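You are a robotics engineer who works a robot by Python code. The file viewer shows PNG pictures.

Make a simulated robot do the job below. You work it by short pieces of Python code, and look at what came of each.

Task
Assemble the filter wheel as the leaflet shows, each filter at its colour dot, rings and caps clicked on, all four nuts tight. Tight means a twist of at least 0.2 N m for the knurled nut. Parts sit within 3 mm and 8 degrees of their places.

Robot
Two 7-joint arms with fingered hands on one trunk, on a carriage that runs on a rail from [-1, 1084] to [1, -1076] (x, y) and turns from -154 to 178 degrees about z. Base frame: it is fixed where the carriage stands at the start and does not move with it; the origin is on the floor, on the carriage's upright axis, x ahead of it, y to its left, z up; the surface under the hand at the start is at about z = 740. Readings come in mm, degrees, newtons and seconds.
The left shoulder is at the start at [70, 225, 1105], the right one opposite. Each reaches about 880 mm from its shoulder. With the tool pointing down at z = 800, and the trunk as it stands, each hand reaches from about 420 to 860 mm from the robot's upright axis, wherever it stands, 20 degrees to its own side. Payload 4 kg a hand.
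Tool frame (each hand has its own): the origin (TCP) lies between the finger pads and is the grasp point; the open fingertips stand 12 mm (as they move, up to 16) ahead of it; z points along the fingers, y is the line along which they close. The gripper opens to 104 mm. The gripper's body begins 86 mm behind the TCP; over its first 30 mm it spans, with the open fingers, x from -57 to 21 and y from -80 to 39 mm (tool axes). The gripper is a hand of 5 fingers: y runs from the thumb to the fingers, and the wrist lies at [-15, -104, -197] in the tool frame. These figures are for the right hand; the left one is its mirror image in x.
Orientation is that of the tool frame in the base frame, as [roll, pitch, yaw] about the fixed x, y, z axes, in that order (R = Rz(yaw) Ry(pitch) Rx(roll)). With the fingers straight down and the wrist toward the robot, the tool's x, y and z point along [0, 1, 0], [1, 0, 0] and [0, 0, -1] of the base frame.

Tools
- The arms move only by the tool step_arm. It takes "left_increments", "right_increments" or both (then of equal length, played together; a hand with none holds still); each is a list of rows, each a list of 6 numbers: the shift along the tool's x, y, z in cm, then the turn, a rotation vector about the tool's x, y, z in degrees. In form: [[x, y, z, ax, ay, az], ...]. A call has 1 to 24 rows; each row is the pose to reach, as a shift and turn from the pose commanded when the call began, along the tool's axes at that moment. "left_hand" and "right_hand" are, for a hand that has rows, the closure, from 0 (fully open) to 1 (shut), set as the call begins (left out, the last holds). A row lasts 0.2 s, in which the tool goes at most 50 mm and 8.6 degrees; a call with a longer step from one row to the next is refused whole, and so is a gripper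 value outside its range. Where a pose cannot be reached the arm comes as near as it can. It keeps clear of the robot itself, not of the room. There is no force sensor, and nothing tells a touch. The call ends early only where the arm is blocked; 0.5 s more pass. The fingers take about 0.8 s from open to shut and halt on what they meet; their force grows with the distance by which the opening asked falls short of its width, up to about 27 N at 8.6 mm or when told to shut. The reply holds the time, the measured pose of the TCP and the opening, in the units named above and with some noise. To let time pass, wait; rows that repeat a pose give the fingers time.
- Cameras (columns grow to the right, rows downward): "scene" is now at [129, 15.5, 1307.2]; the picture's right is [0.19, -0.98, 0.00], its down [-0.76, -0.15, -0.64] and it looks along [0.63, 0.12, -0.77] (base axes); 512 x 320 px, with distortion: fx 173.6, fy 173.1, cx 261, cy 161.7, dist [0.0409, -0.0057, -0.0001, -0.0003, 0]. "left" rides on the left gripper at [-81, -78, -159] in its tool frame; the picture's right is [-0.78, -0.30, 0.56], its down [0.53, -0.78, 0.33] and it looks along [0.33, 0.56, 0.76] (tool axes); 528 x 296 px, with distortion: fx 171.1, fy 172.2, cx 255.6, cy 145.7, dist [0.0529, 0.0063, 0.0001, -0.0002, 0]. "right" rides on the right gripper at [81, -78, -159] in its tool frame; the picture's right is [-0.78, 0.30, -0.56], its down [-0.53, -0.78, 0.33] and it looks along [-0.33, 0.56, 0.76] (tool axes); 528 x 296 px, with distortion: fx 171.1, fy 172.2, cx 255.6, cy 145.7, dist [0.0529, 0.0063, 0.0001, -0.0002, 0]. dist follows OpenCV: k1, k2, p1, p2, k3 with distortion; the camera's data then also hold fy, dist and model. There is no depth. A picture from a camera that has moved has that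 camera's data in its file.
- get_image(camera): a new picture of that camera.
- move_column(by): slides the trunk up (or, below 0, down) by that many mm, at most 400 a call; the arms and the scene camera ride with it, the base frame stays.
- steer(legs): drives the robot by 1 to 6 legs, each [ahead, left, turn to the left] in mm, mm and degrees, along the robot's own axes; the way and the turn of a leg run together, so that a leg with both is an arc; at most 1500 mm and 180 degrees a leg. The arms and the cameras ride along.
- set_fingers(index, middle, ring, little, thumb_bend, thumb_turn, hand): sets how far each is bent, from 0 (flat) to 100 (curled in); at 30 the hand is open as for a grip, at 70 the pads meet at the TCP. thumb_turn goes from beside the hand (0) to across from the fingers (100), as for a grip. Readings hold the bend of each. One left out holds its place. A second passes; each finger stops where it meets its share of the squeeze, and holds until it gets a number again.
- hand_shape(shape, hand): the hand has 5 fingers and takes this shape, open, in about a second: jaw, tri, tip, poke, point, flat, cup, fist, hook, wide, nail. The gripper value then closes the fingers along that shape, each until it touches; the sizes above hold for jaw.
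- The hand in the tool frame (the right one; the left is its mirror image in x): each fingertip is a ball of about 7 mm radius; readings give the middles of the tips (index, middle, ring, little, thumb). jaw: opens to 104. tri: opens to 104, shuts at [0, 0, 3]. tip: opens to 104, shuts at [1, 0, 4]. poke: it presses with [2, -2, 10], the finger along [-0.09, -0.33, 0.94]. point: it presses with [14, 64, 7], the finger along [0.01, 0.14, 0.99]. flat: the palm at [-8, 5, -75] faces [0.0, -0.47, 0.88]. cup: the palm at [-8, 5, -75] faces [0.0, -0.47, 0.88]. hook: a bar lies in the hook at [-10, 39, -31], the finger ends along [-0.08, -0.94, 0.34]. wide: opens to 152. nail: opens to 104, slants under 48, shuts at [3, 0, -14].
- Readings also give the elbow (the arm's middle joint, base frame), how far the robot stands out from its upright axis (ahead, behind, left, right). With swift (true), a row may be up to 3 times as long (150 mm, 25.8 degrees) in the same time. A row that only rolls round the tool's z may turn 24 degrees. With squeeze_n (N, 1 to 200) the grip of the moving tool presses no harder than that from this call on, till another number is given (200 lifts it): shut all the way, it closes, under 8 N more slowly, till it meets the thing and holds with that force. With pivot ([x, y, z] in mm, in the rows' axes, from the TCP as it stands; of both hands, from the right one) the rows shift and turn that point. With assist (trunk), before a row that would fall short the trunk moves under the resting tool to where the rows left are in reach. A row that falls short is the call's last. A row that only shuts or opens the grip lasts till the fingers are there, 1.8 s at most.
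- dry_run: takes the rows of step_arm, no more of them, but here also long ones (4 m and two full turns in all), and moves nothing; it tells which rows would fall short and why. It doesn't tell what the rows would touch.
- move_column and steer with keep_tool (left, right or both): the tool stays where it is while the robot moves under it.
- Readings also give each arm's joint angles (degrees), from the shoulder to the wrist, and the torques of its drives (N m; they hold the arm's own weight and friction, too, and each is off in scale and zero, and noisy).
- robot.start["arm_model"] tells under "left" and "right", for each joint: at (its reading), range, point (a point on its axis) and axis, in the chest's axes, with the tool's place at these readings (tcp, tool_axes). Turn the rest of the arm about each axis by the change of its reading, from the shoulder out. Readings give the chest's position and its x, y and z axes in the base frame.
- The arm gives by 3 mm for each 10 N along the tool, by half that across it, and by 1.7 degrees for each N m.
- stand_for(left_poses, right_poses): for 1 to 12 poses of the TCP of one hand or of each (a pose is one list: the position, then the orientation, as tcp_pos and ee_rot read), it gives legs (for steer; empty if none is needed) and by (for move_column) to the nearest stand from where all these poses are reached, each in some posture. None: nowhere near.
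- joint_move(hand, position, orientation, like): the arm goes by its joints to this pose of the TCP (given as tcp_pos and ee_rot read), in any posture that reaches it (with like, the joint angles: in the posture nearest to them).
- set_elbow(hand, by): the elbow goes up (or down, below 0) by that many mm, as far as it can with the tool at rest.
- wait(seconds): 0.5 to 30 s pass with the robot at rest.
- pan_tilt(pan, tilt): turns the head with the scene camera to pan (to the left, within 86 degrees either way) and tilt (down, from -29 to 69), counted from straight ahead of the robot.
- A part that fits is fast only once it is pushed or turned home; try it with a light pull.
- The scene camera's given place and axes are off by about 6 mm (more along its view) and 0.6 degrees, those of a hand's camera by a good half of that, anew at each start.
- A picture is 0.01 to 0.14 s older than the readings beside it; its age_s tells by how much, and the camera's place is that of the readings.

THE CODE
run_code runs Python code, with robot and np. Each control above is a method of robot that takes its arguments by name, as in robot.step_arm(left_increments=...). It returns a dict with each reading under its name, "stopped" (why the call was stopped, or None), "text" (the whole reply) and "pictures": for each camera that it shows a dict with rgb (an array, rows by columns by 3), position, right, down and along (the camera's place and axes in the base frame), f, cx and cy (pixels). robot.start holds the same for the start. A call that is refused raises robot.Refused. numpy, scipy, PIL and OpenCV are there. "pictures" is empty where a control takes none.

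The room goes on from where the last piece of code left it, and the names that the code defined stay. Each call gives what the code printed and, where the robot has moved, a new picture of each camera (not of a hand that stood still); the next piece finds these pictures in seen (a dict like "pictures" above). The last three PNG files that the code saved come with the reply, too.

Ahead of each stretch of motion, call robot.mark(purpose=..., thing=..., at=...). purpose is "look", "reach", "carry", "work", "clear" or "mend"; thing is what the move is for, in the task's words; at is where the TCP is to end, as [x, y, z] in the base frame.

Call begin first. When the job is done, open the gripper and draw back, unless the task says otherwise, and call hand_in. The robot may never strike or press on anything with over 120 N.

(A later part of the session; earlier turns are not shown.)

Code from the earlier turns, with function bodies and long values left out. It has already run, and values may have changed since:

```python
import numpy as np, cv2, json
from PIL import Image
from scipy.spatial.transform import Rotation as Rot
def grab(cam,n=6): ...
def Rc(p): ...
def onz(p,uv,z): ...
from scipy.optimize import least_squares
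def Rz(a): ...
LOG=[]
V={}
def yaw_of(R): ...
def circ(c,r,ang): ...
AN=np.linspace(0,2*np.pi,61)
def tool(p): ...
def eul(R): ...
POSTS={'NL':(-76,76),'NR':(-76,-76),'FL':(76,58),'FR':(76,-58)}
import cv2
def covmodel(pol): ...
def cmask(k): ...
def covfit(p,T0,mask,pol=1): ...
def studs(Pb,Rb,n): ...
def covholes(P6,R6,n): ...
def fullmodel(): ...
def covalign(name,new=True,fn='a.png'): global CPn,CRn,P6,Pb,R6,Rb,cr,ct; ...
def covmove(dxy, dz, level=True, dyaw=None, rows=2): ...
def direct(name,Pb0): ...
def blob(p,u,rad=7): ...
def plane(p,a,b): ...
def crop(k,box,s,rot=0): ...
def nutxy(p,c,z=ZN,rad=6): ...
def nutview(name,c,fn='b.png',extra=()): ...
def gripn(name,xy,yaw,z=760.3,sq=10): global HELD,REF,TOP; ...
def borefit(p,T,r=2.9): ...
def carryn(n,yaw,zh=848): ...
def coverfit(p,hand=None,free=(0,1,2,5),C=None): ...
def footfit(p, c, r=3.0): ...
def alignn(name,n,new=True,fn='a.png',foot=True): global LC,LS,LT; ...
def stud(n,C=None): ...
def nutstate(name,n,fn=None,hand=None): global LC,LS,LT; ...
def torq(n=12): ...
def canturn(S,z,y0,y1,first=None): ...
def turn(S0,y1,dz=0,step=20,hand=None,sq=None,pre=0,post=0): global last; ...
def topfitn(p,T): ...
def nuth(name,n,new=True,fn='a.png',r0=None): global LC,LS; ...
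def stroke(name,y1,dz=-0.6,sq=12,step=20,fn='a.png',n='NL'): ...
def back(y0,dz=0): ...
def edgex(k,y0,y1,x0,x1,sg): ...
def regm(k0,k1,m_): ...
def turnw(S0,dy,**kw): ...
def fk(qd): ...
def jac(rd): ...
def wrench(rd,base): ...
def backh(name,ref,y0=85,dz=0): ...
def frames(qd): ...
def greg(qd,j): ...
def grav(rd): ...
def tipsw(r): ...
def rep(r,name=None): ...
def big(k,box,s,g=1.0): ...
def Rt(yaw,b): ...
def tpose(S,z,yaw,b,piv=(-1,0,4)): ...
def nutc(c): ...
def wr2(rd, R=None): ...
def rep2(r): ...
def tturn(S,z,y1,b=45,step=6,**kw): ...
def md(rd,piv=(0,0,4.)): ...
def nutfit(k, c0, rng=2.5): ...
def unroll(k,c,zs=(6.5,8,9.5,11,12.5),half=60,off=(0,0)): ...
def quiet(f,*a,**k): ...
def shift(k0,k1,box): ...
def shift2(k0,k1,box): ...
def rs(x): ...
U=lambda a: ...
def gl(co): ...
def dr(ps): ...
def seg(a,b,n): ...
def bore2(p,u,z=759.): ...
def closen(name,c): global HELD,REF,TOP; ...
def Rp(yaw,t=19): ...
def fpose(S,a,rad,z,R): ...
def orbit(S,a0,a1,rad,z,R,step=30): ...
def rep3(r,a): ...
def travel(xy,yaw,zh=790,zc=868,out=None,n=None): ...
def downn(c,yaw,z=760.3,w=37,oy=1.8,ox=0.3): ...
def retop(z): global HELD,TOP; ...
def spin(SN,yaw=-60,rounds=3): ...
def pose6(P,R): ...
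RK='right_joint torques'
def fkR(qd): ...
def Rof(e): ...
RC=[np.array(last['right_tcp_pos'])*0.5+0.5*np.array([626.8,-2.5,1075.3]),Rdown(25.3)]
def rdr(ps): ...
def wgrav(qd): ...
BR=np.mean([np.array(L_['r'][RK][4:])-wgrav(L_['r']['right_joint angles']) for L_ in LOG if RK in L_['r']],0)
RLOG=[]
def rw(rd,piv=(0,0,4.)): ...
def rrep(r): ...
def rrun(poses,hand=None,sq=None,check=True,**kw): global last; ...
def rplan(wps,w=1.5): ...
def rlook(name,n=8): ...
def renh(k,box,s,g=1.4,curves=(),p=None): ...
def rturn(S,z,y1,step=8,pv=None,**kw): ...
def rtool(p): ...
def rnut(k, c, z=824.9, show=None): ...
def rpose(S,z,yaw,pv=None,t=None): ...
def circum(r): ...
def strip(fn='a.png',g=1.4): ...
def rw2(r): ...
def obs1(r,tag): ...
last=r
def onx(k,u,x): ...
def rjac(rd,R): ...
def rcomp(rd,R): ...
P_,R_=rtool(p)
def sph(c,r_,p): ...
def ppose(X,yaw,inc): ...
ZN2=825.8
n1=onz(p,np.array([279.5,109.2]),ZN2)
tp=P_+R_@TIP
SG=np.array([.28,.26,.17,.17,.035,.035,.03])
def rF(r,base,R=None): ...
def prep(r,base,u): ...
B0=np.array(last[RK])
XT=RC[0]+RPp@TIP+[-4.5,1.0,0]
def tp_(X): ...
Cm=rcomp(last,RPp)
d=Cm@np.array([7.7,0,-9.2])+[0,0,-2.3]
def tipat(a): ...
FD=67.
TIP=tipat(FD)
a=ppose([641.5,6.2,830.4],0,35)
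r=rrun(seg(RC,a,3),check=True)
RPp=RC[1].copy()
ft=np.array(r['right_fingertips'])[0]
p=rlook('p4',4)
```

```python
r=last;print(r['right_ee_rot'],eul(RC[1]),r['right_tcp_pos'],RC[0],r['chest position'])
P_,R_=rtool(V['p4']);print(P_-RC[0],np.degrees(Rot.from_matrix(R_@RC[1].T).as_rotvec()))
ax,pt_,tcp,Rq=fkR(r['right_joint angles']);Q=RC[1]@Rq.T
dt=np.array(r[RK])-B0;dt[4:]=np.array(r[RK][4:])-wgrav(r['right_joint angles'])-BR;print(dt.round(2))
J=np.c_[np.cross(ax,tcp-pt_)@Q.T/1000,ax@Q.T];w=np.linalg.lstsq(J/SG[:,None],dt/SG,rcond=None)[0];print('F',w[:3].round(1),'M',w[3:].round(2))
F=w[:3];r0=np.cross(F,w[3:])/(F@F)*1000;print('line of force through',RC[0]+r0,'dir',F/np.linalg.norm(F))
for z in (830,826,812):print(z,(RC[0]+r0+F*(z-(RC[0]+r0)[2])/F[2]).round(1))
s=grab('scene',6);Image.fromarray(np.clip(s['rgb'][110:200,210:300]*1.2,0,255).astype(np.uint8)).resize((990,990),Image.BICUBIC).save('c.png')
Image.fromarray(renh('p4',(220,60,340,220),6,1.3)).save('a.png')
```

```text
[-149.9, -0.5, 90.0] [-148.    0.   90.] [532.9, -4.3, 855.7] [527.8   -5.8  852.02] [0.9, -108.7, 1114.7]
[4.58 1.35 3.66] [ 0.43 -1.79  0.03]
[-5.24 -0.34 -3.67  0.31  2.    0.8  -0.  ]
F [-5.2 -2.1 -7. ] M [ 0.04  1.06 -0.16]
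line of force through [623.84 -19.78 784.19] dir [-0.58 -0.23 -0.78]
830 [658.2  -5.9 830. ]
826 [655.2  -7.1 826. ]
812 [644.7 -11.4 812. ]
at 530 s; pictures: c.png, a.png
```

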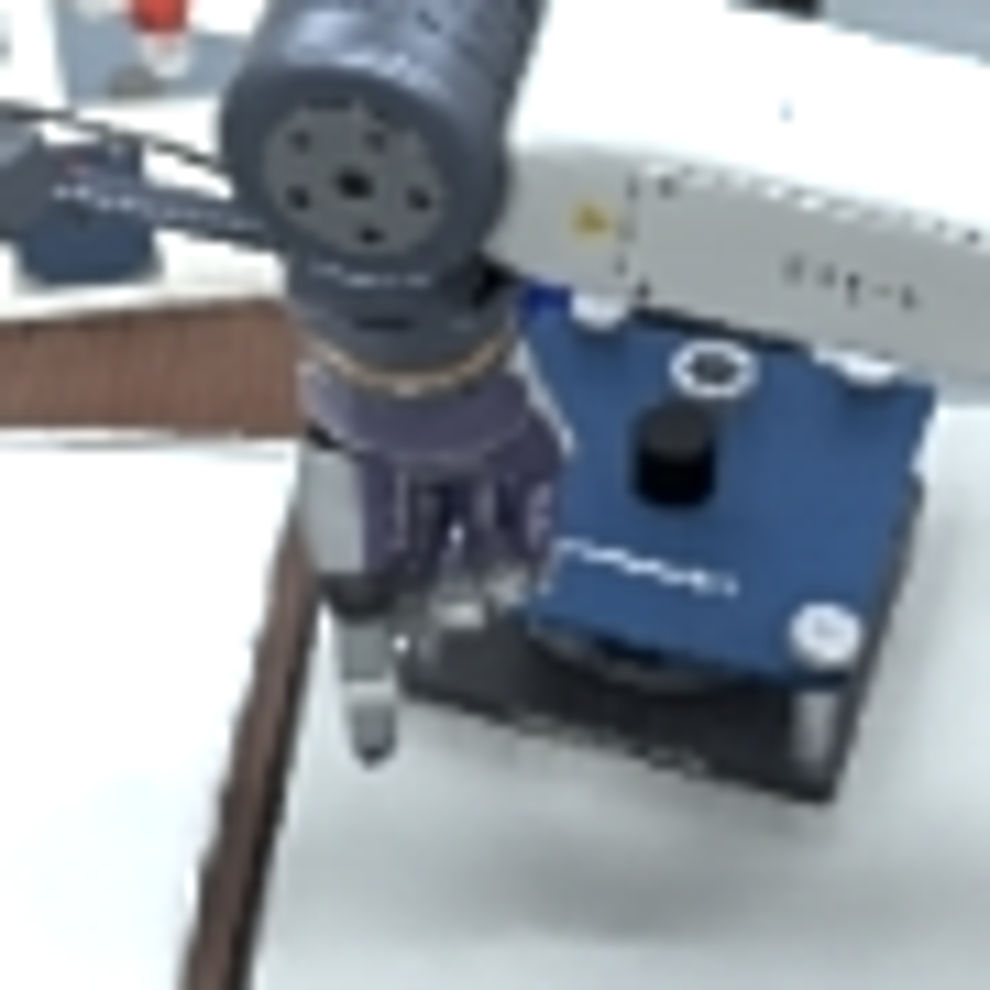

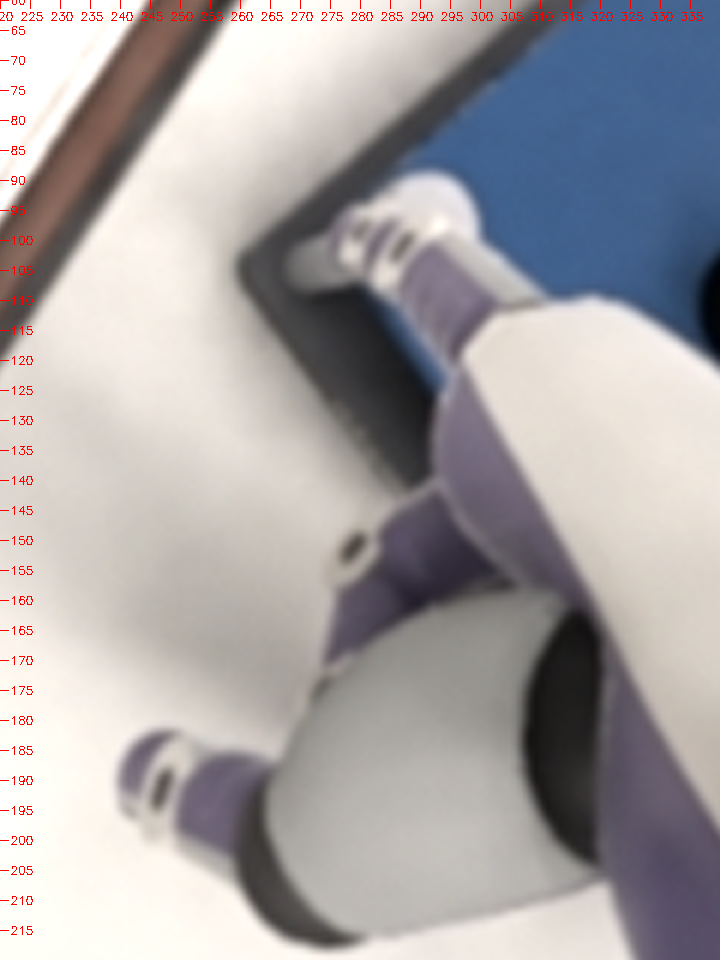

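```python
p=rlook('p5',10);P_,R_=rtool(p);ft=np.array(last['right_fingertips'])[0]
n1b=onz(p,np.array([291.5,97.]),ZN2);print(n1b,P_+R_@ft)
for k,us in (('p1',((345.3,60.7),(376,117))),('p5',((372,42.5),(400,107.5)))):
    print(k,[onz(V[k],np.array(u),ZN2).round(1) for u in us])
Image.fromarray(np.hstack([renh('p5',(262,78,312,122),13,1.1,cv) for cv in ([],[circ(np.r_[n1[:2],ZN2],11.8,AN),sph(P_+R_@ft,7.5,p)])])).save('a.png')
Image.fromarray(renh('p5',(250,10,420,150),7,1.0)).save('b.png')
```

```text
[646.38  -3.21 825.8 ] [629.16   7.81 828.14]
p1 [array([789.9, -62.7, 825.8]), array([ 757.4, -176.3,  825.8])]
p5 [array([789.1, -64.3, 825.8]), array([ 755.3, -176.1,  825.8])]
at 530 s; pictures: a.png, b.png
```

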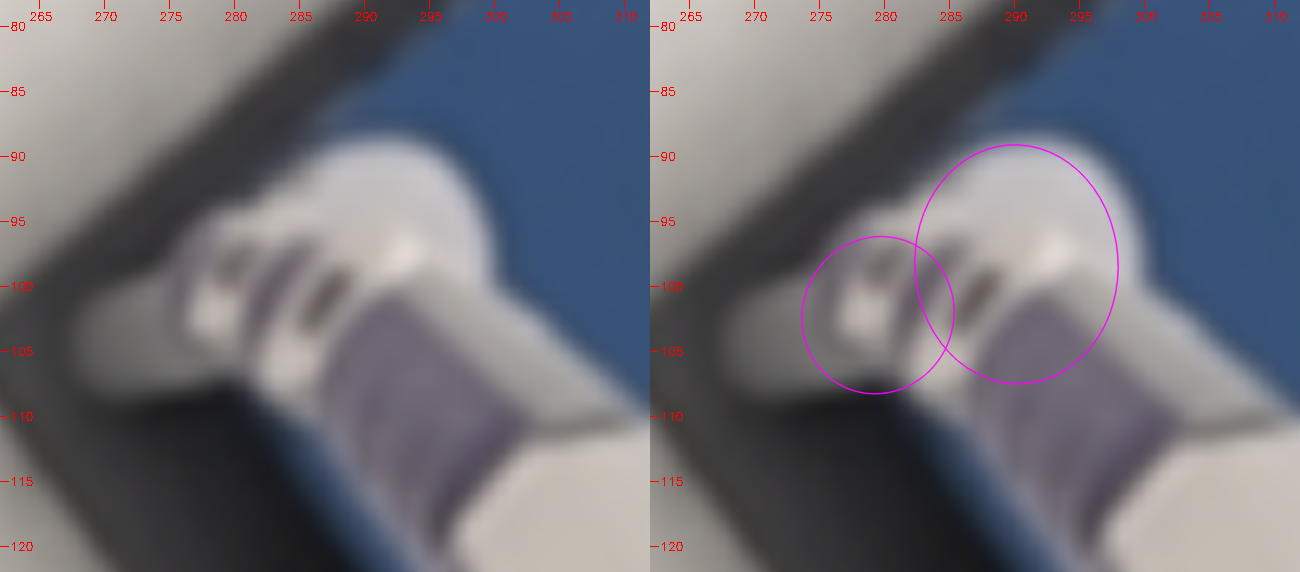

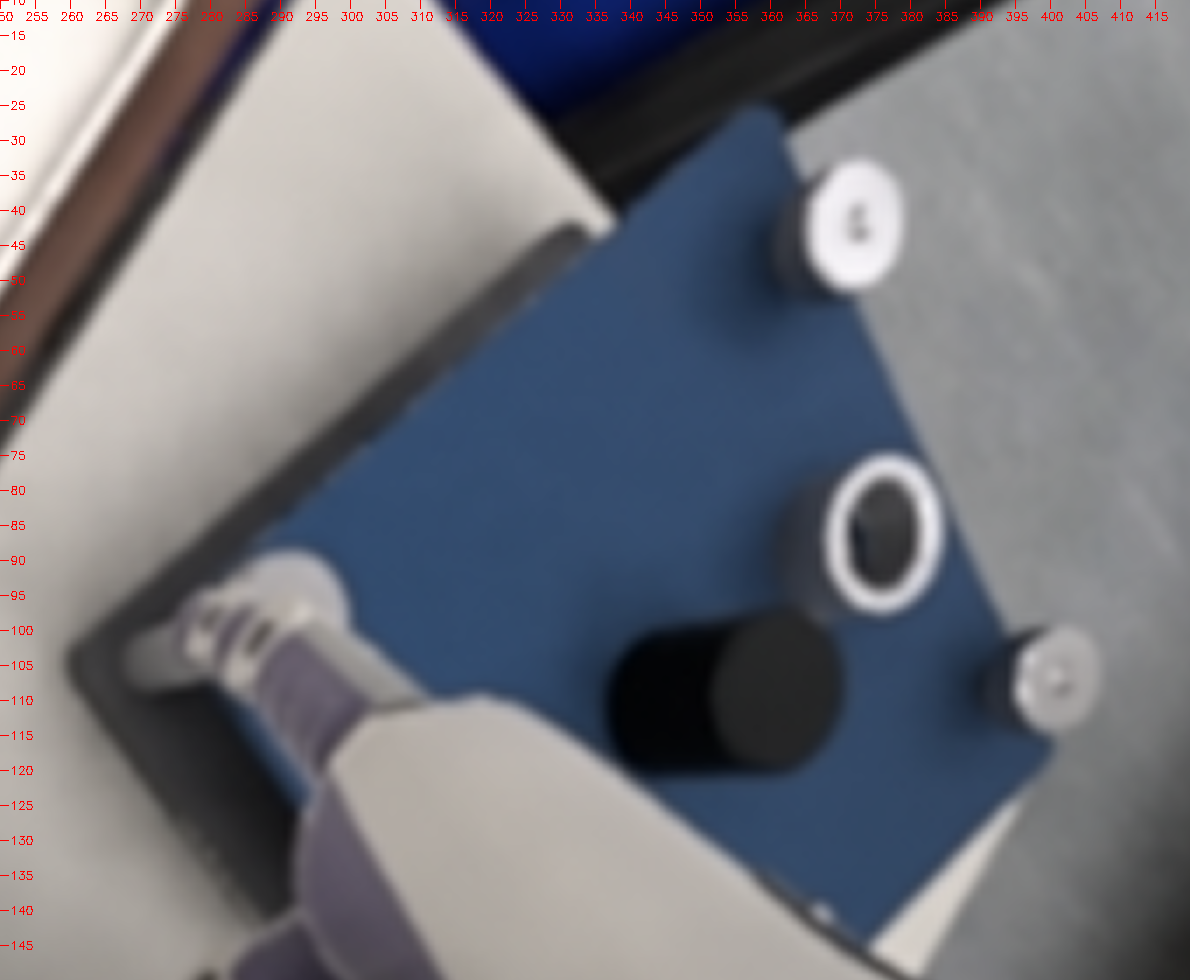

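```python
for k,nm,u,x in (('p1','PIP',(284.3,104.8),18),('p1','DIP',(279,100.5),19),('p3','PIP',(288.5,100),18),('p3','DIP',(284,94.3),19),('p5','PIP',(287,101),18),('p5','DIP',(280,98.3),19)):print(k,nm,onx(k,np.array(u),x))
def unproj(p,u):
    K=np.array([[171.1,0,255.6],[0,172.2,145.7],[0,0,1]]);v=cv2.undistortPoints(np.array(u,np.float64).reshape(-1,1,2),K,np.array([0.0529,0.0063,0.0001,-0.0002,0])).reshape(-1,2)
    v=np.c_[v,np.ones(len(v))];return v/np.linalg.norm(v,axis=1)[:,None]
def track(k0,k1,mask=None):
    a=cv2.cvtColor(V[k0]['rgb'],cv2.COLOR_RGB2GRAY);b=cv2.cvtColor(V[k1]['rgb'],cv2.COLOR_RGB2GRAY)
    b=np.clip(b*(a.mean()/b.mean()),0,255).astype(np.uint8)
    u0=cv2.goodFeaturesToTrack(a,400,0.01,5,mask=mask);u1,st,er=cv2.calcOpticalFlowPyrLK(a,b,u0,None,winSize=(11,11),maxLevel=2)
    ub,s2,_=cv2.calcOpticalFlowPyrLK(b,a,u1,None,winSize=(11,11),maxLevel=2);ok=(st[:,0]==1)&(np.linalg.norm(ub-u0,axis=2)[:,0]<0.15)
    return u0[ok,0],u1[ok,0]
def farrot(k0,k1,mask):
    u0,u1=track(k0,k1,mask);v0,v1=unproj(None,u0),unproj(None,u1);Rw=Rc(V[k0])
    s=least_squares(lambda x:(Rot.from_rotvec(np.radians(x)).apply(v1)-v0).ravel()*171,[0,0,0.],loss='cauchy',f_scale=0.1)
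    return (Rw@s.x).round(3),len(u0),np.median(abs(s.fun)).round(3)
mk=np.zeros((296,528),np.uint8);mk[4:100,4:215]=255
for a,b in (('n2b','n2c'),('n2g','n2f'),('n2g','n2c-76'),('n2g','n2d5'),('n2g','n2d9'),('n2g','n2d13'),('n2g','n2e'),('n2g','n2h')):
    print(a,b,'turn of the camera about base x,y,z',*farrot(a,b,mk),'cmd yaw',yaw_of(V[b]['cmd'][1]).round(1),V[b]['read']['left_ee_rot'])
```

```text
p1 PIP [ 68.  -48.6]
p1 DIP [ 85.6 -35.1]
p3 PIP [ 71.6 -54.1]
p3 DIP [ 91.2 -42.1]
p5 PIP [ 71.9 -51.7]
p5 DIP [ 89.3 -35.7]
n2b n2c turn of the camera about base x,y,z [ 0.04 -0.    0.03] 98 0.037 cmd yaw -60.0 [180.0, -44.7, 29.7]
n2g n2f turn of the camera about base x,y,z [-0.04 -0.01 -0.12] 91 0.017 cmd yaw -76.0 [-179.7, -44.8, 13.9]
n2g n2c-76 turn of the camera about base x,y,z [0.08 0.02 1.01] 81 0.027 cmd yaw -76.0 [-179.6, -45.0, 14.1]
n2g n2d5 turn of the camera about base x,y,z [ 0.1  -0.05  0.12] 92 0.029 cmd yaw -76.0 [-179.7, -45.1, 14.1]
n2g n2d9 turn of the camera about base x,y,z [ 0.05 -0.16  0.07] 96 0.033 cmd yaw -76.0 [-179.8, -45.1, 14.1]
n2g n2d13 turn of the camera about base x,y,z [-0.11 -0.19 -0.03] 88 0.029 cmd yaw -76.0 [-180.0, -45.1, 14.1]
n2g n2e turn of the camera about base x,y,z [-0.03 -0.07  0.05] 95 0.03 cmd yaw -76.0 [-179.8, -45.1, 14.1]
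n2g n2h turn of the camera about base x,y,z [-0.13 -0.74  0.15] 83 0.04 cmd yaw -76.0 [179.6, -45.6, 14.3]
at 530 s; pictures: none, as the robot has not moved
```

```python
mk2=np.zeros((296,528),np.uint8);mk2[4:150,4:150]=255;mk2[4:80,150:300]=255
for a,b in (('n1za','n1zb'),('n1zc','n1zb'),('n1zc','n1za'),('n1y','n1y2'),('n1x','n1y'),('n1k','n1j'),('n1k','n1m'),('n1k','n1o'),('n1k','n1q'),('n1k','n1t'),('n1k','n1v'),('n1k','n1w')):
    print(a,b,*farrot(a,b,mk2),V[b]['read']['left_ee_rot'],'age',V[b].get('age_s'))
def farrot2(k0,k1,mask,guess):
    # warp by the guess first
    p0=V[k0];Rw=Rc(p0);Rg=Rot.from_rotvec(np.radians(Rw.T@guess))
    yy,xx=np.mgrid[0:296,0:528];v=Rg.inv().apply(unproj(None,np.c_[xx.ravel(),yy.ravel()]))
    K=np.array([[171.1,0,255.6],[0,172.2,145.7],[0,0,1]]);u=cv2.projectPoints(v,np.zeros(3),np.zeros(3),K,np.array([0.0529,0.0063,0.0001,-0.0002,0]))[0].reshape(296,528,2).astype(np.float32)
    V['_w']=dict(V[k1]);V['_w']['rgb']=cv2.remap(V[k1]['rgb'],u[...,0],u[...,1],cv2.INTER_CUBIC)
    return farrot(k0,'_w',mask)
for a,b,g in (('n2c','n2c-68',-8),('n2c','n2c-76',-16),('n2c','n2g',-16)):print(a,b,*farrot2(a,b,mk,np.array([0,0,g])),V[b]['read']['left_ee_rot'],V[b].get('age_s'))
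print(V['n2c-76'].keys())
for k in ('n2c','n2c-68','n2c-76','n2d5','n2g'):print(k,V[k]['r']['time_s'],V[k]['read']['time_s'],V[k]['r'].get('left_ee_rot'),V[k]['r']['text'][:300].replace('\n',' | '))
```

```text
n1za n1zb [ 0.  0. -0.] 104 0.003 [180.0, 0.2, -57.7] age 0.122
n1zc n1zb [ 0.27 -0.22  0.42] 109 0.039 [180.0, 0.2, -57.7] age 0.122
n1zc n1za [ 0.27 -0.22  0.42] 106 0.036 [180.0, 0.2, -57.7] age 0.122
n1y n1y2 [ 0.  0. -0.] 100 0.006 [-179.6, -0.1, -19.6] age 0.102
n1x n1y [ 0.4  -0.35  0.32] 49 0.051 [-179.6, -0.1, -19.6] age 0.102
n1k n1j [-0.22 -0.09  0.38] 96 0.034 [179.9, 0.1, -60.0] age 0.102
n1k n1m [ 0.01 -0.14  0.06] 103 0.027 [179.8, 0.0, -60.1] age 0.104
n1k n1o [-0.04  0.18  0.04] 100 0.031 [179.6, 0.0, -60.0] age 0.11
n1k n1q [ 0.12 -0.03  0.08] 96 0.027 [180.0, 0.1, -60.1] age 0.135
n1k n1t [-0.03  0.09  0.28] 99 0.028 [179.8, 0.0, -59.8] age 0.128
n1k n1v [ 0.16  0.48 -0.06] 99 0.031 [179.4, 0.2, -60.2] age 0.124
n1k n1w [ 0.05  0.04 -0.01] 101 0.032 [180.0, 0.1, -60.0] age 0.103
n2c n2c-68 [ 0.18 -0.18  0.9 ] 24 0.109 [-179.7, -44.9, 22.0] 0.104
Traceback (most recent call last):
  File "code317", line 11, in <module>
    for a,b,g in (('n2c','n2c-68',-8),('n2c','n2c-76',-16),('n2c','n2g',-16)):print(a,b,*farrot2(a,b,mk,np.array([0,0,g])),V[b]['read']['left_ee_rot'],V[b].get('age_s'))
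                                                                                         ~~~~~~~^^^^^^^^^^^^^^^^^^^^^^^^^^
  File "code317", line 10, in farrot2
    return farrot(k0,'_w',mask)
  File "code316", line 12, in farrot
    u0,u1=track(k0,k1,mask);v0,v1=unproj(None,u0),unproj(None,u1);Rw=Rc(V[k0])
                                  ~~~~~~^^^^^^^^^
  File "code316", line 3, in unproj
    K=np.array([[171.1,0,255.6],[0,172.2,145.7],[0,0,1]]);v=cv2.undistortPoints(np.array(u,np.float64).reshape(-1,1,2),K,np.array([0.0529,0.0063,0.0001,-0.0002,0])).reshape(-1,2)
                                                            ~~~~~~~~~~~~~~~~~~~^^^^^^^^^^^^^^^^^^^^^^^^^^^^^^^^^^^^^^^^^^^^^^^^^^^^^^^^^^^^^^^^^^^^^^^^^^^^^^^^^^^^^
cv2.error: OpenCV(4.12.0) /io/opencv/modules/calib3d/src/undistort.dispatch.cpp:347: error: (-215:Assertion failed) CV_IS_MAT(_src) && CV_IS_MAT(_dst) && (_src->rows == 1 || _src->cols == 1) && (_dst->rows == 1 || _dst->cols == 1) && _src->cols + _src->rows - 1 == _dst->rows + _dst->cols - 1 && (CV_MAT_TYPE(_src->type) == CV_32FC2 || CV_MAT_TYPE(_src->type) == CV_64FC2) && (CV_MAT_TYPE(_dst->type) == CV_32FC2 || CV_MAT_TYPE(_dst->type) == CV_64FC2) in function 'cvUndistortPointsInternal'
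at 530 s; pictures: none, as the robot has not moved
```

```python
def fkw(rd,side='left'):
    ax,pt_,tcp,Rq=(fk if side=='left' else fkR)(rd[side+'_joint angles']);h=rd['robot x, y, heading'][2]
    return Rz(h)@tcp,Rz(h)@Rq
def lagof(k,side='left'):
    rd=V[k]['read'];cm=V[k]['cmd'];h=-28.0 if side=='left' else 25.3
    ax,pt_,tcp,Rq=(fk if side=='left' else fkR)(rd[side+'_joint angles'])
    a=np.degrees(Rot.from_matrix(Rz(h)@Rq@cm[1].T).as_rotvec());b=np.degrees(Rot.from_matrix(Rof(rd[side+'_ee_rot'])@cm[1].T).as_rotvec())
    C_=np.array(rd['chest axes']).T;c=np.degrees(Rot.from_matrix(C_@Rz(h).T).as_rotvec())
    Rcam=(tool(V[k]) if side=='left' else rtool(V[k]))[1]
    print(k,rd['time_s'],'fk',a.round(2),'ee_rot',b.round(2),'chest',c.round(2),'cam data',np.degrees(Rot.from_matrix(Rcam@cm[1].T).as_rotvec()).round(2),'age',V[k].get('age_s'))
for k in ('n1j','n1k','n1m','n1o','n1t','n1u','n1v','n1w','n1x','n1y','n1z','n1za','n1zc','n2b','n2c','n2c-68','n2c-76','n2d5','n2d13','n2e','n2f','n2g','n2h','n2i'):lagof(k)
for k in ('r2','r3','r4_15','r4_3','r5','r6','p1','p2','p3','p4'):lagof(k,'right')
```

```text
n1j 322.4 fk [-0.07  0.1  -0.1 ] ee_rot [0.04 0.14 0.  ] chest [ 0.01 -0.01  0.11] cam data [-0.1   0.12  0.03] age 0.102
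n1k 323.0 fk [-0.07  0.14 -0.13] ee_rot [ 0.04  0.14 -0.1 ] chest [ 0.01 -0.    0.1 ] cam data [-0.11  0.14 -0.02] age 0.107
n1m 330.1 fk [-0.12  0.02 -0.27] ee_rot [-0.1   0.17 -0.1 ] chest [ 0.01 -0.01  0.1 ] cam data [-0.14  0.   -0.25] age 0.104
n1o 337.5 fk [-0.19  0.29 -0.13] ee_rot [-0.2   0.35 -0.  ] chest [ 0.01 -0.    0.11] cam data [-0.2   0.29 -0.08] age 0.11
n1t 354.5 fk [-0.09  0.19  0.12] ee_rot [-0.1   0.17  0.2 ] chest [0.02 0.01 0.1 ] cam data [-0.24  0.2   0.15] age 0.128
n1u 355.9 fk [-0.44  0.21 -0.03] ee_rot [-0.34  0.13  0.2 ] chest [ 0.03 -0.01  0.1 ] cam data [-0.42  0.2   0.04] age 0.107
n1v 360.1 fk [ 0.08  0.78 -0.3 ] ee_rot [-0.13  0.62 -0.2 ] chest [-0.09 -0.06  0.14] cam data [-0.05  0.7  -0.15] age 0.124
n1w 361.3 fk [ 0.12  0.08 -0.1 ] ee_rot [ 0.09  0.05 -0.  ] chest [-0.01 -0.03  0.1 ] cam data [-0.01  0.11 -0.1 ] age 0.103
n1x 363.2 fk [ 0.21 -0.07 -0.09] ee_rot [0.22 0.03 0.1 ] chest [ 0.01 -0.    0.1 ] cam data [ 0.24 -0.07 -0.03] age 0.106
n1y 364.4 fk [ 0.35 -0.22  0.16] ee_rot [ 0.34 -0.23  0.4 ] chest [-0.06  0.02  0.12] cam data [ 0.28 -0.36  0.22] age 0.102
n1z 366.3 fk [ 0.28 -0.3   0.28] ee_rot [ 0.32 -0.25  0.3 ] chest [-0.07  0.02  0.12] cam data [ 0.18 -0.32  0.32] age 0.128
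n1za 368.0 fk [0.29 0.02 0.23] ee_rot [0.17 0.11 0.3 ] chest [-0.08  0.04  0.12] cam data [0.11 0.16 0.28] age 0.122
n1zc 369.3 fk [-0.17  0.21 -0.14] ee_rot [-0.11  0.17 -0.1 ] chest [-0.   0.   0.1] cam data [-0.1   0.24 -0.1 ] age 0.134
n2b 375.1 fk [-0.12  0.15 -0.46] ee_rot [-0.15  0.26 -0.3 ] chest [0.  0.  0.1] cam data [ 0.05  0.21 -0.26] age 0.113
n2c 376.6 fk [-0.13  0.09 -0.44] ee_rot [-0.15  0.26 -0.3 ] chest [-0.01 -0.01  0.11] cam data [-0.06  0.19 -0.32] age 0.124
n2c-68 377.6 fk [0.07 0.11 0.13] ee_rot [0.16 0.17 0.21] chest [-0.02 -0.01  0.11] cam data [0.03 0.11 0.09] age 0.104
n2c-76 378.4 fk [0.27 0.   0.3 ] ee_rot [0.27 0.07 0.38] chest [-0.03 -0.    0.11] cam data [ 0.35 -0.03  0.38] age 0.134
n2d5 378.9 fk [0.18 0.02 0.08] ee_rot [ 0.23 -0.05  0.31] chest [-0.02 -0.11  0.11] cam data [ 0.21 -0.05  0.23] age 0.132
n2d13 380.0 fk [ 0.02  0.05 -0.05] ee_rot [ 0.02 -0.1   0.1 ] chest [-0.02 -0.18  0.11] cam data [ 0.02 -0.22  0.06] age 0.111
n2e 380.6 fk [0.14 0.01 0.14] ee_rot [ 0.16 -0.06  0.24] chest [-0.01 -0.01  0.09] cam data [ 0.1  -0.03  0.19] age 0.109
n2f 381.5 fk [ 0.12  0.11 -0.04] ee_rot [0.16 0.25 0.11] chest [0.  0.  0.1] cam data [0.23 0.04 0.05] age 0.106
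n2g 382.9 fk [0.22 0.01 0.  ] ee_rot [0.21 0.05 0.21] chest [-0.01  0.    0.11] cam data [0.23 0.05 0.14] age 0.118
n2h 384.0 fk [-0.13 -0.82 -0.11] ee_rot [-0.13 -0.65  0.02] chest [0.01 0.14 0.09] cam data [-0.02 -0.71 -0.02] age 0.133
n2i 386.0 fk [ 0.08  0.   -0.14] ee_rot [-0.09  0.08 -0.07] chest [0.   0.01 0.1 ] cam data [ 0.14 -0.09  0.02] age 0.133
r2 497.8 fk [ 0.26  0.07 -0.18] ee_rot [ 0.22  0.01 -0.1 ] chest [0.   0.   0.11] cam data [ 0.22  0.1  -0.16] age 0.133
r3 499.2 fk [ 0.22  0.05 -0.27] ee_rot [ 0.31  0.06 -0.2 ] chest [-0.    0.01  0.12] cam data [ 0.27  0.07 -0.17] age 0.112
r4_15 500.1 fk [ 0.1  -0.04  0.07] ee_rot [ 0.03 -0.1   0.2 ] chest [ 0.01 -0.01  0.11] cam data [ 0.01 -0.14  0.18] age 0.125
r4_3 501.1 fk [ 0.32 -0.42 -0.08] ee_rot [ 0.23 -0.49  0.1 ] chest [-0.05  0.07  0.11] cam data [ 0.1  -0.32  0.09] age 0.138
r5 502.2 fk [-0.08 -0.1  -0.09] ee_rot [-0.1  -0.01  0.1 ] chest [-0.01 -0.01  0.1 ] cam data [-0.21 -0.15  0.01] age 0.134
r6 503.6 fk [-0.16 -0.18  0.04] ee_rot [-0.12 -0.19  0.1 ] chest [-0.   -0.02  0.11] cam data [-0.13 -0.28  0.09] age 0.112
p1 527.2 fk [-0.26 -0.13  0.09] ee_rot [-0.2 -0.2  0.3] chest [ 0.   -0.01  0.11] cam data [-0.28 -0.22  0.28] age 0.109
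p2 528.1 fk [-0.08 -0.39  0.14] ee_rot [-0.1 -0.4  0.2] chest [ 0.01 -0.01  0.11] cam data [-0.15 -0.39  0.31] age 0.122
p3 529.2 fk [-0.14 -0.33  0.18] ee_rot [-0.2 -0.4  0.3] chest [-0.   -0.01  0.11] cam data [-0.23 -0.15  0.29] age 0.118
p4 530.4 fk [ 0.47 -1.88 -0.06] ee_rot [ 0.5  -1.9  -0.01] chest [-0.02  0.01  0.12] cam data [ 0.43 -1.79  0.03] age 0.131
at 530 s; pictures: none, as the robot has not moved
```

```python
r=robot.wait(seconds=0.5);last=r
print(r['time_s'],r['right_fingertips'][0],r[RK],np.array(r['right_tcp_pos'])-RC[0],r['right_ee_rot'],r['right_joint angles'],r['right_bend'])
p=rlook('p6',6)
Image.fromarray(np.hstack([renh(k,(262,78,312,122),13,1.1) for k in ('p5','p6')])).save('a.png')
```

```text
530.9 [11.7, 97.4, -24.1] [11.52, 1.93, 3.72, 1.86, 1.88, 1.2, 0.03] [4.9  1.8  3.68] [-149.9, -0.5, 90.3] [71.1, 36.1, -70.6, 97.9, -110.9, 98.3, -98.0] [0.0, 95.0, 95.0, 95.0, 65.0, 100.0]
at 531 s; pictures: scene, a.png
```

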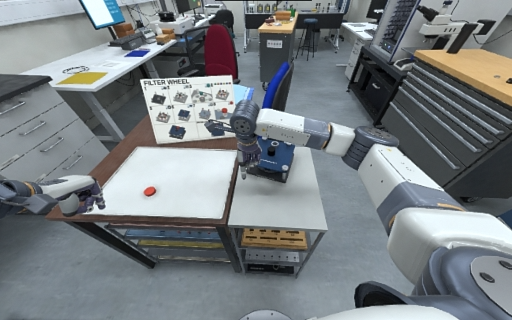

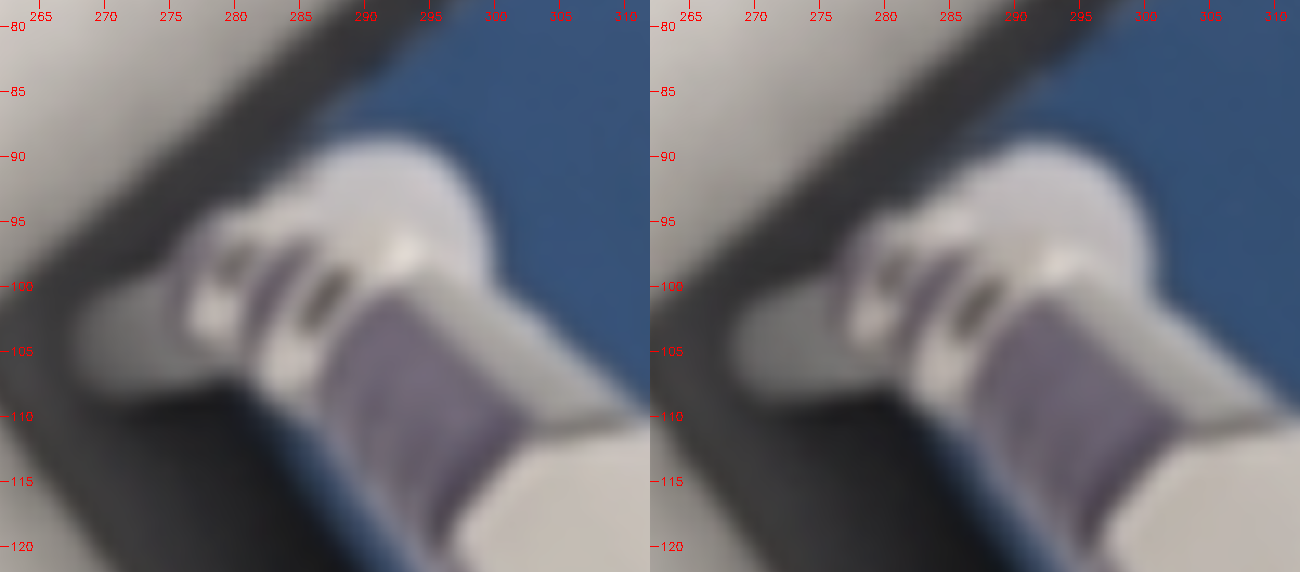

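```python
from PIL import Image
for c in ['scene','right','left']:
    r=robot.get_image(camera=c)
    p=r['pictures'][c]
    Image.fromarray(p['rgb']).resize((p['rgb'].shape[1]*2,p['rgb'].shape[0]*2),Image.BICUBIC).save(f'now_{c}.png')
print(r['text'])
```

```text
taken
at 531 s; pictures: now_scene.png, now_right.png, now_left.png
```

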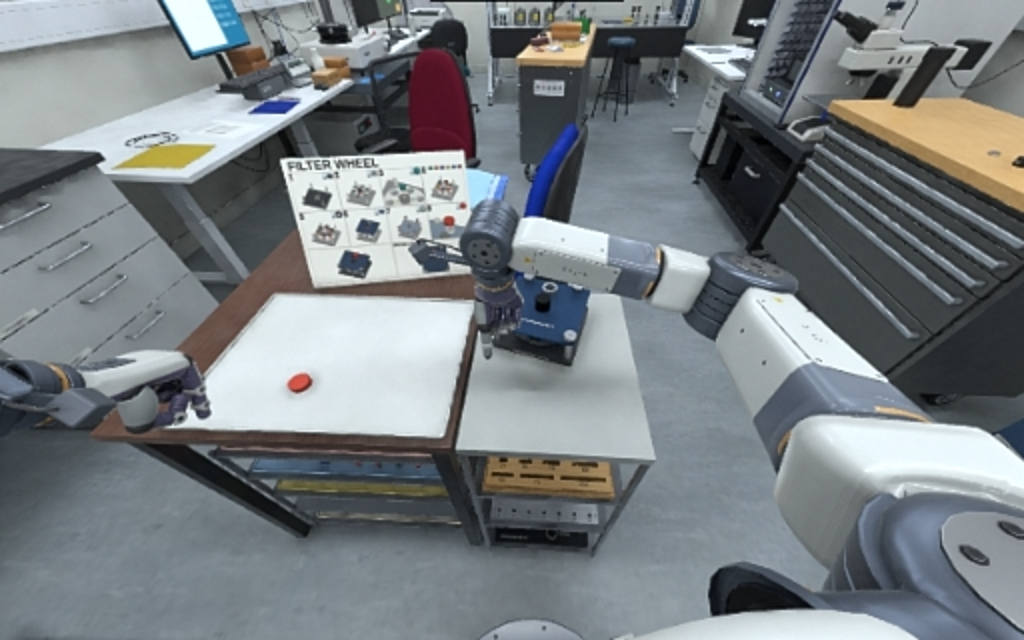

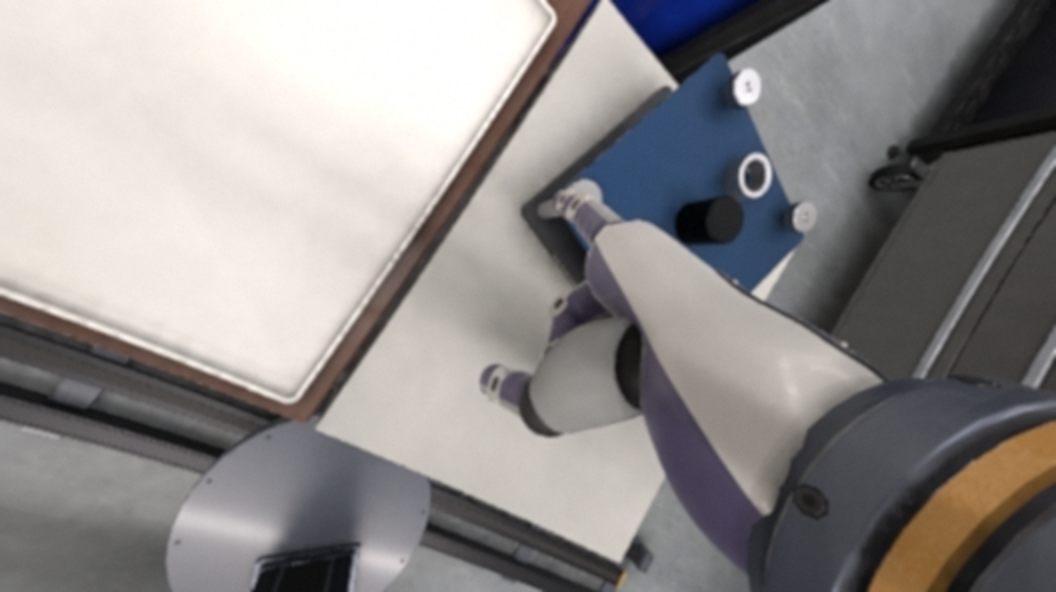

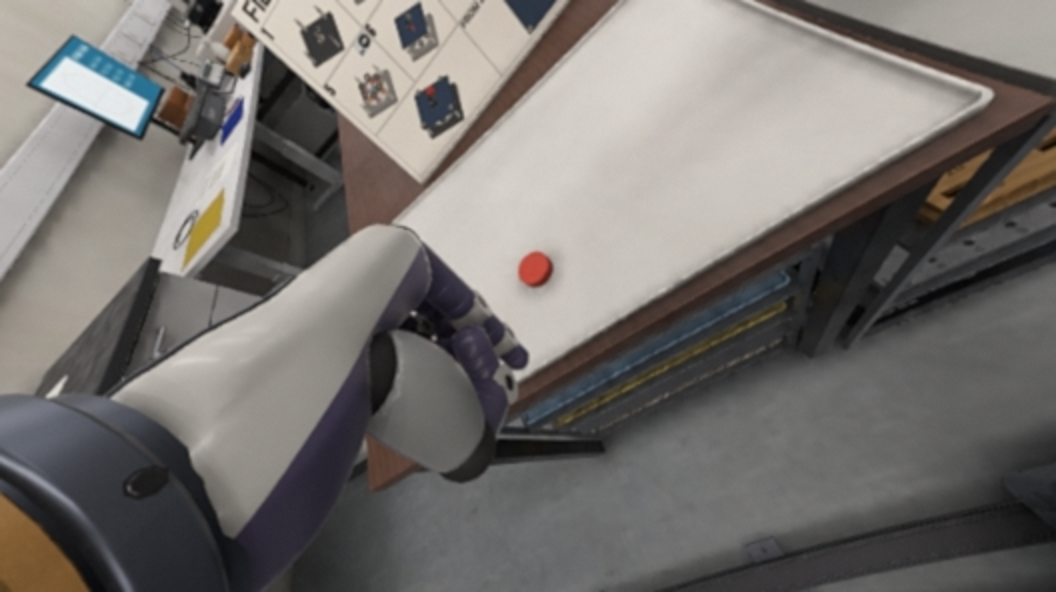

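```python
print(len(LOG),len(RLOG));print(LOG[-1]['r'].keys())
def circ3(P):
    a,b,c=P[:,:2];A=2*np.array([b-a,c-a]);
    try:cc=np.linalg.solve(A,[b@b-a@a,c@c-a@a])
    except:return np.zeros(2),0
    return cc,np.linalg.norm(a-cc)
for i,e in list(enumerate(LOG))[-75:]:
    r=e['r'];ft=np.array(r['left_fingertips']);R=e['cmd'][1]
    print(i,r['time_s'],r.get('left_shape',r.get('left_hand_shape')),'w',r['left_gripper_width'],'cmd',e['cmd'][0].round(1),'yaw %.0f b %.0f'%(yaw_of(R),np.degrees(np.arccos(-R[2,2]))),'ix',ft[0].tolist(),'th',ft[4].tolist(),'d %.1f'%np.linalg.norm(ft[0]-ft[4]),'R %.1f'%circ3(ft[[0,1,4]])[1],r['left_bend'])
```

```text
, 100.0, 62.0, 100.0]
190 319.6 tri w 19.1 cmd [652.1  -2.1 826.4] yaw -10 b 0 ix [-7.6, 15.1, 2.3] th [-0.4, -17.6, 2.2] d 33.5 R 17.1 [65.0, 65.0, 100.0, 100.0, 62.0, 100.0]
191 320.9 tri w 19.2 cmd [652.1  -2.6 826.2] yaw -80 b 0 ix [-8.3, 14.3, 3.3] th [1.0, -17.9, 1.8] d 33.5 R 17.1 [65.0, 65.0, 100.0, 100.0, 62.0, 100.0]
192 322.4 tri w 18.1 cmd [652.2  -2.6 826.2] yaw -150 b 0 ix [-8.3, 14.3, 3.3] th [-1.1, -18.2, 2.9] d 33.3 R 17.2 [65.0, 65.0, 100.0, 100.0, 62.0, 100.0]
193 323.0 tri w 23.8 cmd [652.2  -2.6 827.7] yaw -150 b 0 ix [-9.2, 17.7, 3.9] th [-0.6, -21.0, 2.6] d 39.7 R 20.2 [62.0, 63.0, 100.0, 100.0, 59.0, 100.0]
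194 361.3 tri w 45.7 cmd [651.9  -2.7 831.2] yaw -150 b 0 ix [-9.9, 28.9, 3.8] th [0.8, -32.3, 3.7] d 62.1 R 31.6 [52.0, 52.0, 95.0, 96.0, 51.0, 100.0]
195 363.2 tri w 30.5 cmd [662.1  -5.6 824.7] yaw -110 b 0 ix [-8.5, 22.9, 3.8] th [0.9, -24.5, 3.1] d 48.3 R 24.5 [57.0, 57.0, 95.0, 96.0, 58.0, 100.0]
196 369.3 tri w 36.6 cmd [659.2  -7.2 824.7] yaw -148 b 0 ix [-9.6, 24.6, 4.3] th [0.2, -25.8, 3.5] d 51.4 R 26.3 [57.0, 56.0, 95.0, 96.0, 55.0, 100.0]
197 372.4 tri w 36.0 cmd [655.5  -3.  853.5] yaw -60 b 45 ix [-9.6, 24.6, 4.3] th [0.7, -24.3, 3.1] d 50.0 R 25.5 [57.0, 56.0, 95.0, 96.0, 56.0, 100.0]
198 375.1 tip w 35.1 cmd [655.7  -4.6 825.3] yaw -60 b 45 ix [0.2, 26.5, 4.3] th [-0.1, -25.9, 3.1] d 52.4 R 43.6 [55.0, 93.0, 95.0, 96.0, 56.0, 100.0]
199 376.6 tip w 16.1 cmd [655.7  -4.6 824.3] yaw -60 b 45 ix [-0.2, 16.3, 3.7] th [-0.5, -17.0, 3.5] d 33.3 R 20.0 [63.0, 97.0, 99.0, 99.0, 63.0, 100.0]
200 377.6 tip w 16.0 cmd [655.6  -4.2 824.3] yaw -68 b 45 ix [-0.2, 16.3, 3.7] th [-1.0, -16.4, 2.8] d 32.7 R 19.1 [63.0, 100.0, 100.0, 100.0, 63.0, 100.0]
201 378.4 tip w 15.4 cmd [655.4  -3.9 824.3] yaw -76 b 45 ix [-0.2, 16.3, 3.7] th [-3.0, -15.8, 2.9] d 32.2 R 17.7 [62.0, 100.0, 100.0, 100.0, 63.0, 100.0]
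202 378.9 tip w 15.8 cmd [658.9  -3.  820.7] yaw -76 b 45 ix [-0.2, 16.3, 3.7] th [-3.0, -15.8, 2.9] d 32.2 R 17.7 [62.0, 100.0, 100.0, 100.0, 63.0, 100.0]
203 379.3 tip w 15.8 cmd [661.6  -2.3 817.9] yaw -76 b 45 ix [-0.2, 16.3, 3.7] th [-1.3, -16.0, 3.4] d 32.3 R 18.5 [63.0, 100.0, 100.0, 100.0, 63.0, 100.0]
204 380.0 tip w 16.4 cmd [664.4  -1.7 815.1] yaw -76 b 45 ix [0.3, 15.2, 4.5] th [-1.8, -16.3, 3.1] d 31.6 R 18.0 [63.0, 100.0, 100.0, 100.0, 63.0, 100.0]
205 380.6 tip w 16.3 cmd [658.2  -3.2 821.4] yaw -76 b 45 ix [0.2, 16.3, 4.2] th [0.2, -17.0, 3.9] d 33.3 R 20.8 [63.0, 100.0, 100.0, 100.0, 63.0, 100.0]
206 381.5 tip w 27.7 cmd [655.4  -3.9 826.6] yaw -76 b 45 ix [0.0, 20.2, 4.4] th [-0.2, -21.6, 2.8] d 41.8 R 31.1 [59.0, 100.0, 100.0, 100.0, 60.0, 100.0]
207 382.9 tip w 15.0 cmd [655.4  -3.9 826.6] yaw -76 b 45 ix [0.4, 15.4, 3.7] th [-0.8, -16.5, 3.4] d 31.9 R 18.2 [63.0, 97.0, 100.0, 100.0, 63.0, 100.0]
208 384.0 tip w 13.4 cmd [666.    2.  815.6] yaw -76 b 45 ix [-3.1, 1.9, -0.9] th [3.7, 2.4, -5.1] d 8.0 R 8.9 [73.0, 100.0, 100.0, 100.0, 65.0, 100.0]
209 384.8 tip w 7.2 cmd [666.    2.  824.6] yaw -76 b 45 ix [-6.0, -15.8, -8.4] th [2.1, 14.1, -8.2] d 31.0 R 16.4 [78.0, 100.0, 100.0, 100.0, 80.0, 100.0]
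210 386.0 tip w 20.3 cmd [666.    2.  849.6] yaw -76 b 45 ix [-0.8, 16.8, 4.2] th [1.2, -17.6, 2.6] d 34.5 R 21.4 [62.0, 93.0, 95.0, 96.0, 63.0, 100.0]
211 391.9 tri w 38.7 cmd [506.7 166.9 783. ] yaw 55 b 0 ix [-7.9, 25.9, 4.2] th [0.3, -26.3, 2.9] d 52.9 R 26.9 [56.0, 55.0, 95.0, 96.0, 55.0, 100.0]
212 393.1 tri w 38.7 cmd [506.4 169.6 759.8] yaw 55 b 0 ix [-7.9, 25.9, 4.2] th [0.3, -26.3, 2.9] d 52.9 R 26.9 [56.0, 55.0, 95.0, 96.0, 55.0, 100.0]
213 394.5 tri w 18.8 cmd [506.4 169.6 759.8] yaw 55 b 0 ix [-7.7, 15.9, 3.6] th [0.2, -18.3, 3.6] d 35.1 R 18.0 [63.0, 64.0, 96.0, 97.0, 62.0, 100.0]
214 398.1 tri w 17.0 cmd [ 749.6 -176.4  848. ] yaw 62 b 0 ix [-7.7, 15.9, 3.6] th [-0.4, -16.8, 3.3] d 33.5 R 17.0 [63.0, 64.0, 100.0, 100.0, 63.0, 100.0]
215 399.6 tri w 17.1 cmd [ 750.6 -174.9  837.5] yaw 62 b 0 ix [-7.7, 15.9, 3.6] th [0.6, -17.0, 3.0] d 33.9 R 17.3 [63.0, 64.0, 100.0, 100.0, 63.0, 100.0]
216 400.9 tri w 17.6 cmd [ 750.6 -174.9  826.6] yaw 62 b 0 ix [-8.2, 14.8, 2.9] th [1.7, -17.7, 3.1] d 34.0 R 17.2 [64.0, 65.0, 100.0, 100.0, 62.0, 100.0]
217 405.9 tri w 32.1 cmd [ 750.9 -175.9  849. ] yaw -60 b 0 ix [-8.3, 21.7, 3.2] th [0.7, -25.0, 3.4] d 47.6 R 24.3 [59.0, 58.0, 95.0, 96.0, 58.0, 100.0]
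218 411.9 poke w 0.0 cmd [ 764.  -164.8  826.5] yaw -60 b 19 ix [-2.1, -0.5, 3.2] th [-6.1, -4.0, -40.6] d 44.1 R 8.8 [71.0, 93.0, 95.0, 96.0, 100.0, 100.0]
219 417.4 poke w 0.0 cmd [ 765.7 -166.4  826.6] yaw -60 b 19 ix [-3.4, -2.9, 1.9] th [-5.9, -4.2, -40.4] d 42.4 R 13.6 [72.0, 93.0, 95.0, 96.0, 100.0, 100.0]
220 421.7 poke w 0.0 cmd [526.8 424.1 787. ] yaw 20 b 0 ix [-2.7, -0.7, 2.7] th [-5.8, -2.6, -41.1] d 44.0 R 10.1 [71.0, 93.0, 95.0, 96.0, 100.0, 100.0]
221 424.2 tri w 36.6 cmd [526.7 423.5 759.8] yaw 20 b 0 ix [-7.5, 24.6, 4.4] th [-0.1, -22.6, 2.1] d 47.8 R 24.4 [56.0, 57.0, 95.0, 96.0, 56.0, 100.0]
222 426.0 tri w 17.2 cmd [526.7 423.5 759.8] yaw 20 b 0 ix [-9.1, 14.4, 3.9] th [-0.2, -17.3, 2.6] d 33.0 R 17.3 [64.0, 64.0, 99.0, 100.0, 63.0, 100.0]
223 430.0 tri w 16.9 cmd [788.  -67.9 847.5] yaw 62 b 0 ix [-9.1, 14.4, 3.9] th [0.9, -17.0, 3.4] d 33.0 R 17.4 [64.0, 64.0, 100.0, 100.0, 63.0, 100.0]
224 431.5 tri w 16.8 cmd [789.  -67.7 837.3] yaw 62 b 0 ix [-9.1, 14.4, 3.9] th [0.9, -17.0, 3.4] d 33.0 R 17.4 [64.0, 64.0, 100.0, 100.0, 63.0, 100.0]
225 432.7 tri w 17.5 cmd [789.  -67.7 826.2] yaw 62 b 0 ix [-9.1, 14.4, 3.9] th [0.4, -17.5, 2.9] d 33.3 R 17.4 [65.0, 64.0, 100.0, 100.0, 63.0, 100.0]
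226 437.0 tri w 29.9 cmd [789.5 -68.5 849. ] yaw -60 b 0 ix [-8.7, 22.1, 4.2] th [-0.3, -22.8, 2.7] d 45.7 R 23.1 [59.0, 58.0, 95.0, 96.0, 58.0, 100.0]
227 442.9 poke w 0.0 cmd [802.7 -57.7 827.1] yaw -60 b 19 ix [-2.9, -4.2, 0.5] th [-5.6, -2.6, -40.7] d 41.3 R 15.1 [73.0, 93.0, 95.0, 96.0, 100.0, 100.0]
228 448.7 poke w 0.0 cmd [802.7 -57.7 826.6] yaw -60 b 19 ix [-2.1, -1.2, 3.0] th [-5.6, -2.6, -40.7] d 43.9 R 12.3 [71.0, 93.0, 95.0, 96.0, 100.0, 100.0]
229 453.6 poke w 0.0 cmd [445.9 364.9 787. ] yaw 62 b 0 ix [-1.3, 0.1, 2.9] th [-5.6, -2.6, -40.7] d 43.9 R 9.1 [71.0, 93.0, 95.0, 96.0, 100.0, 100.0]
230 458.3 tri w 33.3 cmd [446.5 364.9 759.5] yaw 62 b 0 ix [-7.9, 20.7, 3.7] th [-1.3, -15.5, -0.1] d 37.0 R 19.2 [60.0, 60.0, 96.0, 97.0, 60.0, 100.0]
231 460.3 tri w 21.5 cmd [446.5 364.9 759.5] yaw 62 b 0 ix [-7.9, 4.6, 2.2] th [-1.0, -16.2, 2.8] d 21.9 R 21.6 [71.0, 60.0, 97.0, 98.0, 60.0, 100.0]
232 461.8 tri w 36.3 cmd [438.1 367.  760. ] yaw 84 b 0 ix [-8.4, 26.2, 4.0] th [1.1, -26.6, 2.8] d 53.7 R 27.1 [55.0, 55.0, 95.0, 96.0, 56.0, 100.0]
233 462.4 tri w 36.3 cmd [437.  369.1 760. ] yaw 84 b 0 ix [-8.4, 26.2, 4.0] th [1.1, -26.6, 2.8] d 53.7 R 27.1 [55.0, 55.0, 95.0, 96.0, 56.0, 100.0]
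234 464.0 tri w 16.1 cmd [437.  369.1 760. ] yaw 84 b 0 ix [-9.9, 15.3, 4.0] th [1.5, -17.0, 2.7] d 34.3 R 17.5 [63.0, 63.0, 98.0, 99.0, 63.0, 100.0]
235 468.1 tri w 15.7 cmd [ 601.9 -145.8  847.5] yaw 62 b 0 ix [-8.5, 14.1, 3.7] th [0.6, -17.2, 3.1] d 32.6 R 17.3 [64.0, 64.0, 100.0, 100.0, 63.0, 100.0]
236 469.6 tri w 15.7 cmd [ 602.5 -145.5  837.3] yaw 62 b 0 ix [-8.5, 14.1, 3.7] th [0.6, -17.2, 3.1] d 32.6 R 17.3 [64.0, 64.0, 100.0, 100.0, 63.0, 100.0]
237 470.9 tri w 15.8 cmd [ 602.5 -145.5  826.2] yaw 62 b 0 ix [-8.5, 14.1, 3.7] th [0.6, -17.2, 3.1] d 32.6 R 17.3 [64.0, 64.0, 100.0, 100.0, 63.0, 100.0]
238 475.3 tri w 29.0 cmd [ 602.9 -146.4  849. ] yaw -80 b 0 ix [-8.6, 22.3, 4.6] th [-0.1, -23.1, 3.1] d 46.2 R 23.7 [58.0, 58.0, 95.0, 96.0, 59.0, 100.0]
239 481.5 poke w 0.0 cmd [ 618.9 -141.1  827.1] yaw -80 b 19 ix [-1.5, 4.1, 3.3] th [-6.2, -4.4, -40.5] d 44.9 R 7.2 [70.0, 93.0, 95.0, 96.0, 100.0, 100.0]
240 486.8 poke w 0.0 cmd [ 618.9 -141.1  826.6] yaw -80 b 19 ix [-1.9, 2.2, 3.1] th [-6.2, -4.4, -40.5] d 44.3 R 7.1 [71.0, 93.0, 95.0, 96.0, 100.0, 100.0]
241 489.0 poke w 0.0 cmd [ 600. -120.  895.] yaw -55 b 0 ix [-1.3, 0.5, 3.2] th [-6.2, -4.4, -40.5] d 44.2 R 7.5 [71.0, 93.0, 95.0, 96.0, 100.0, 100.0]
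at 531 s; pictures: none, as the robot has not moved
```

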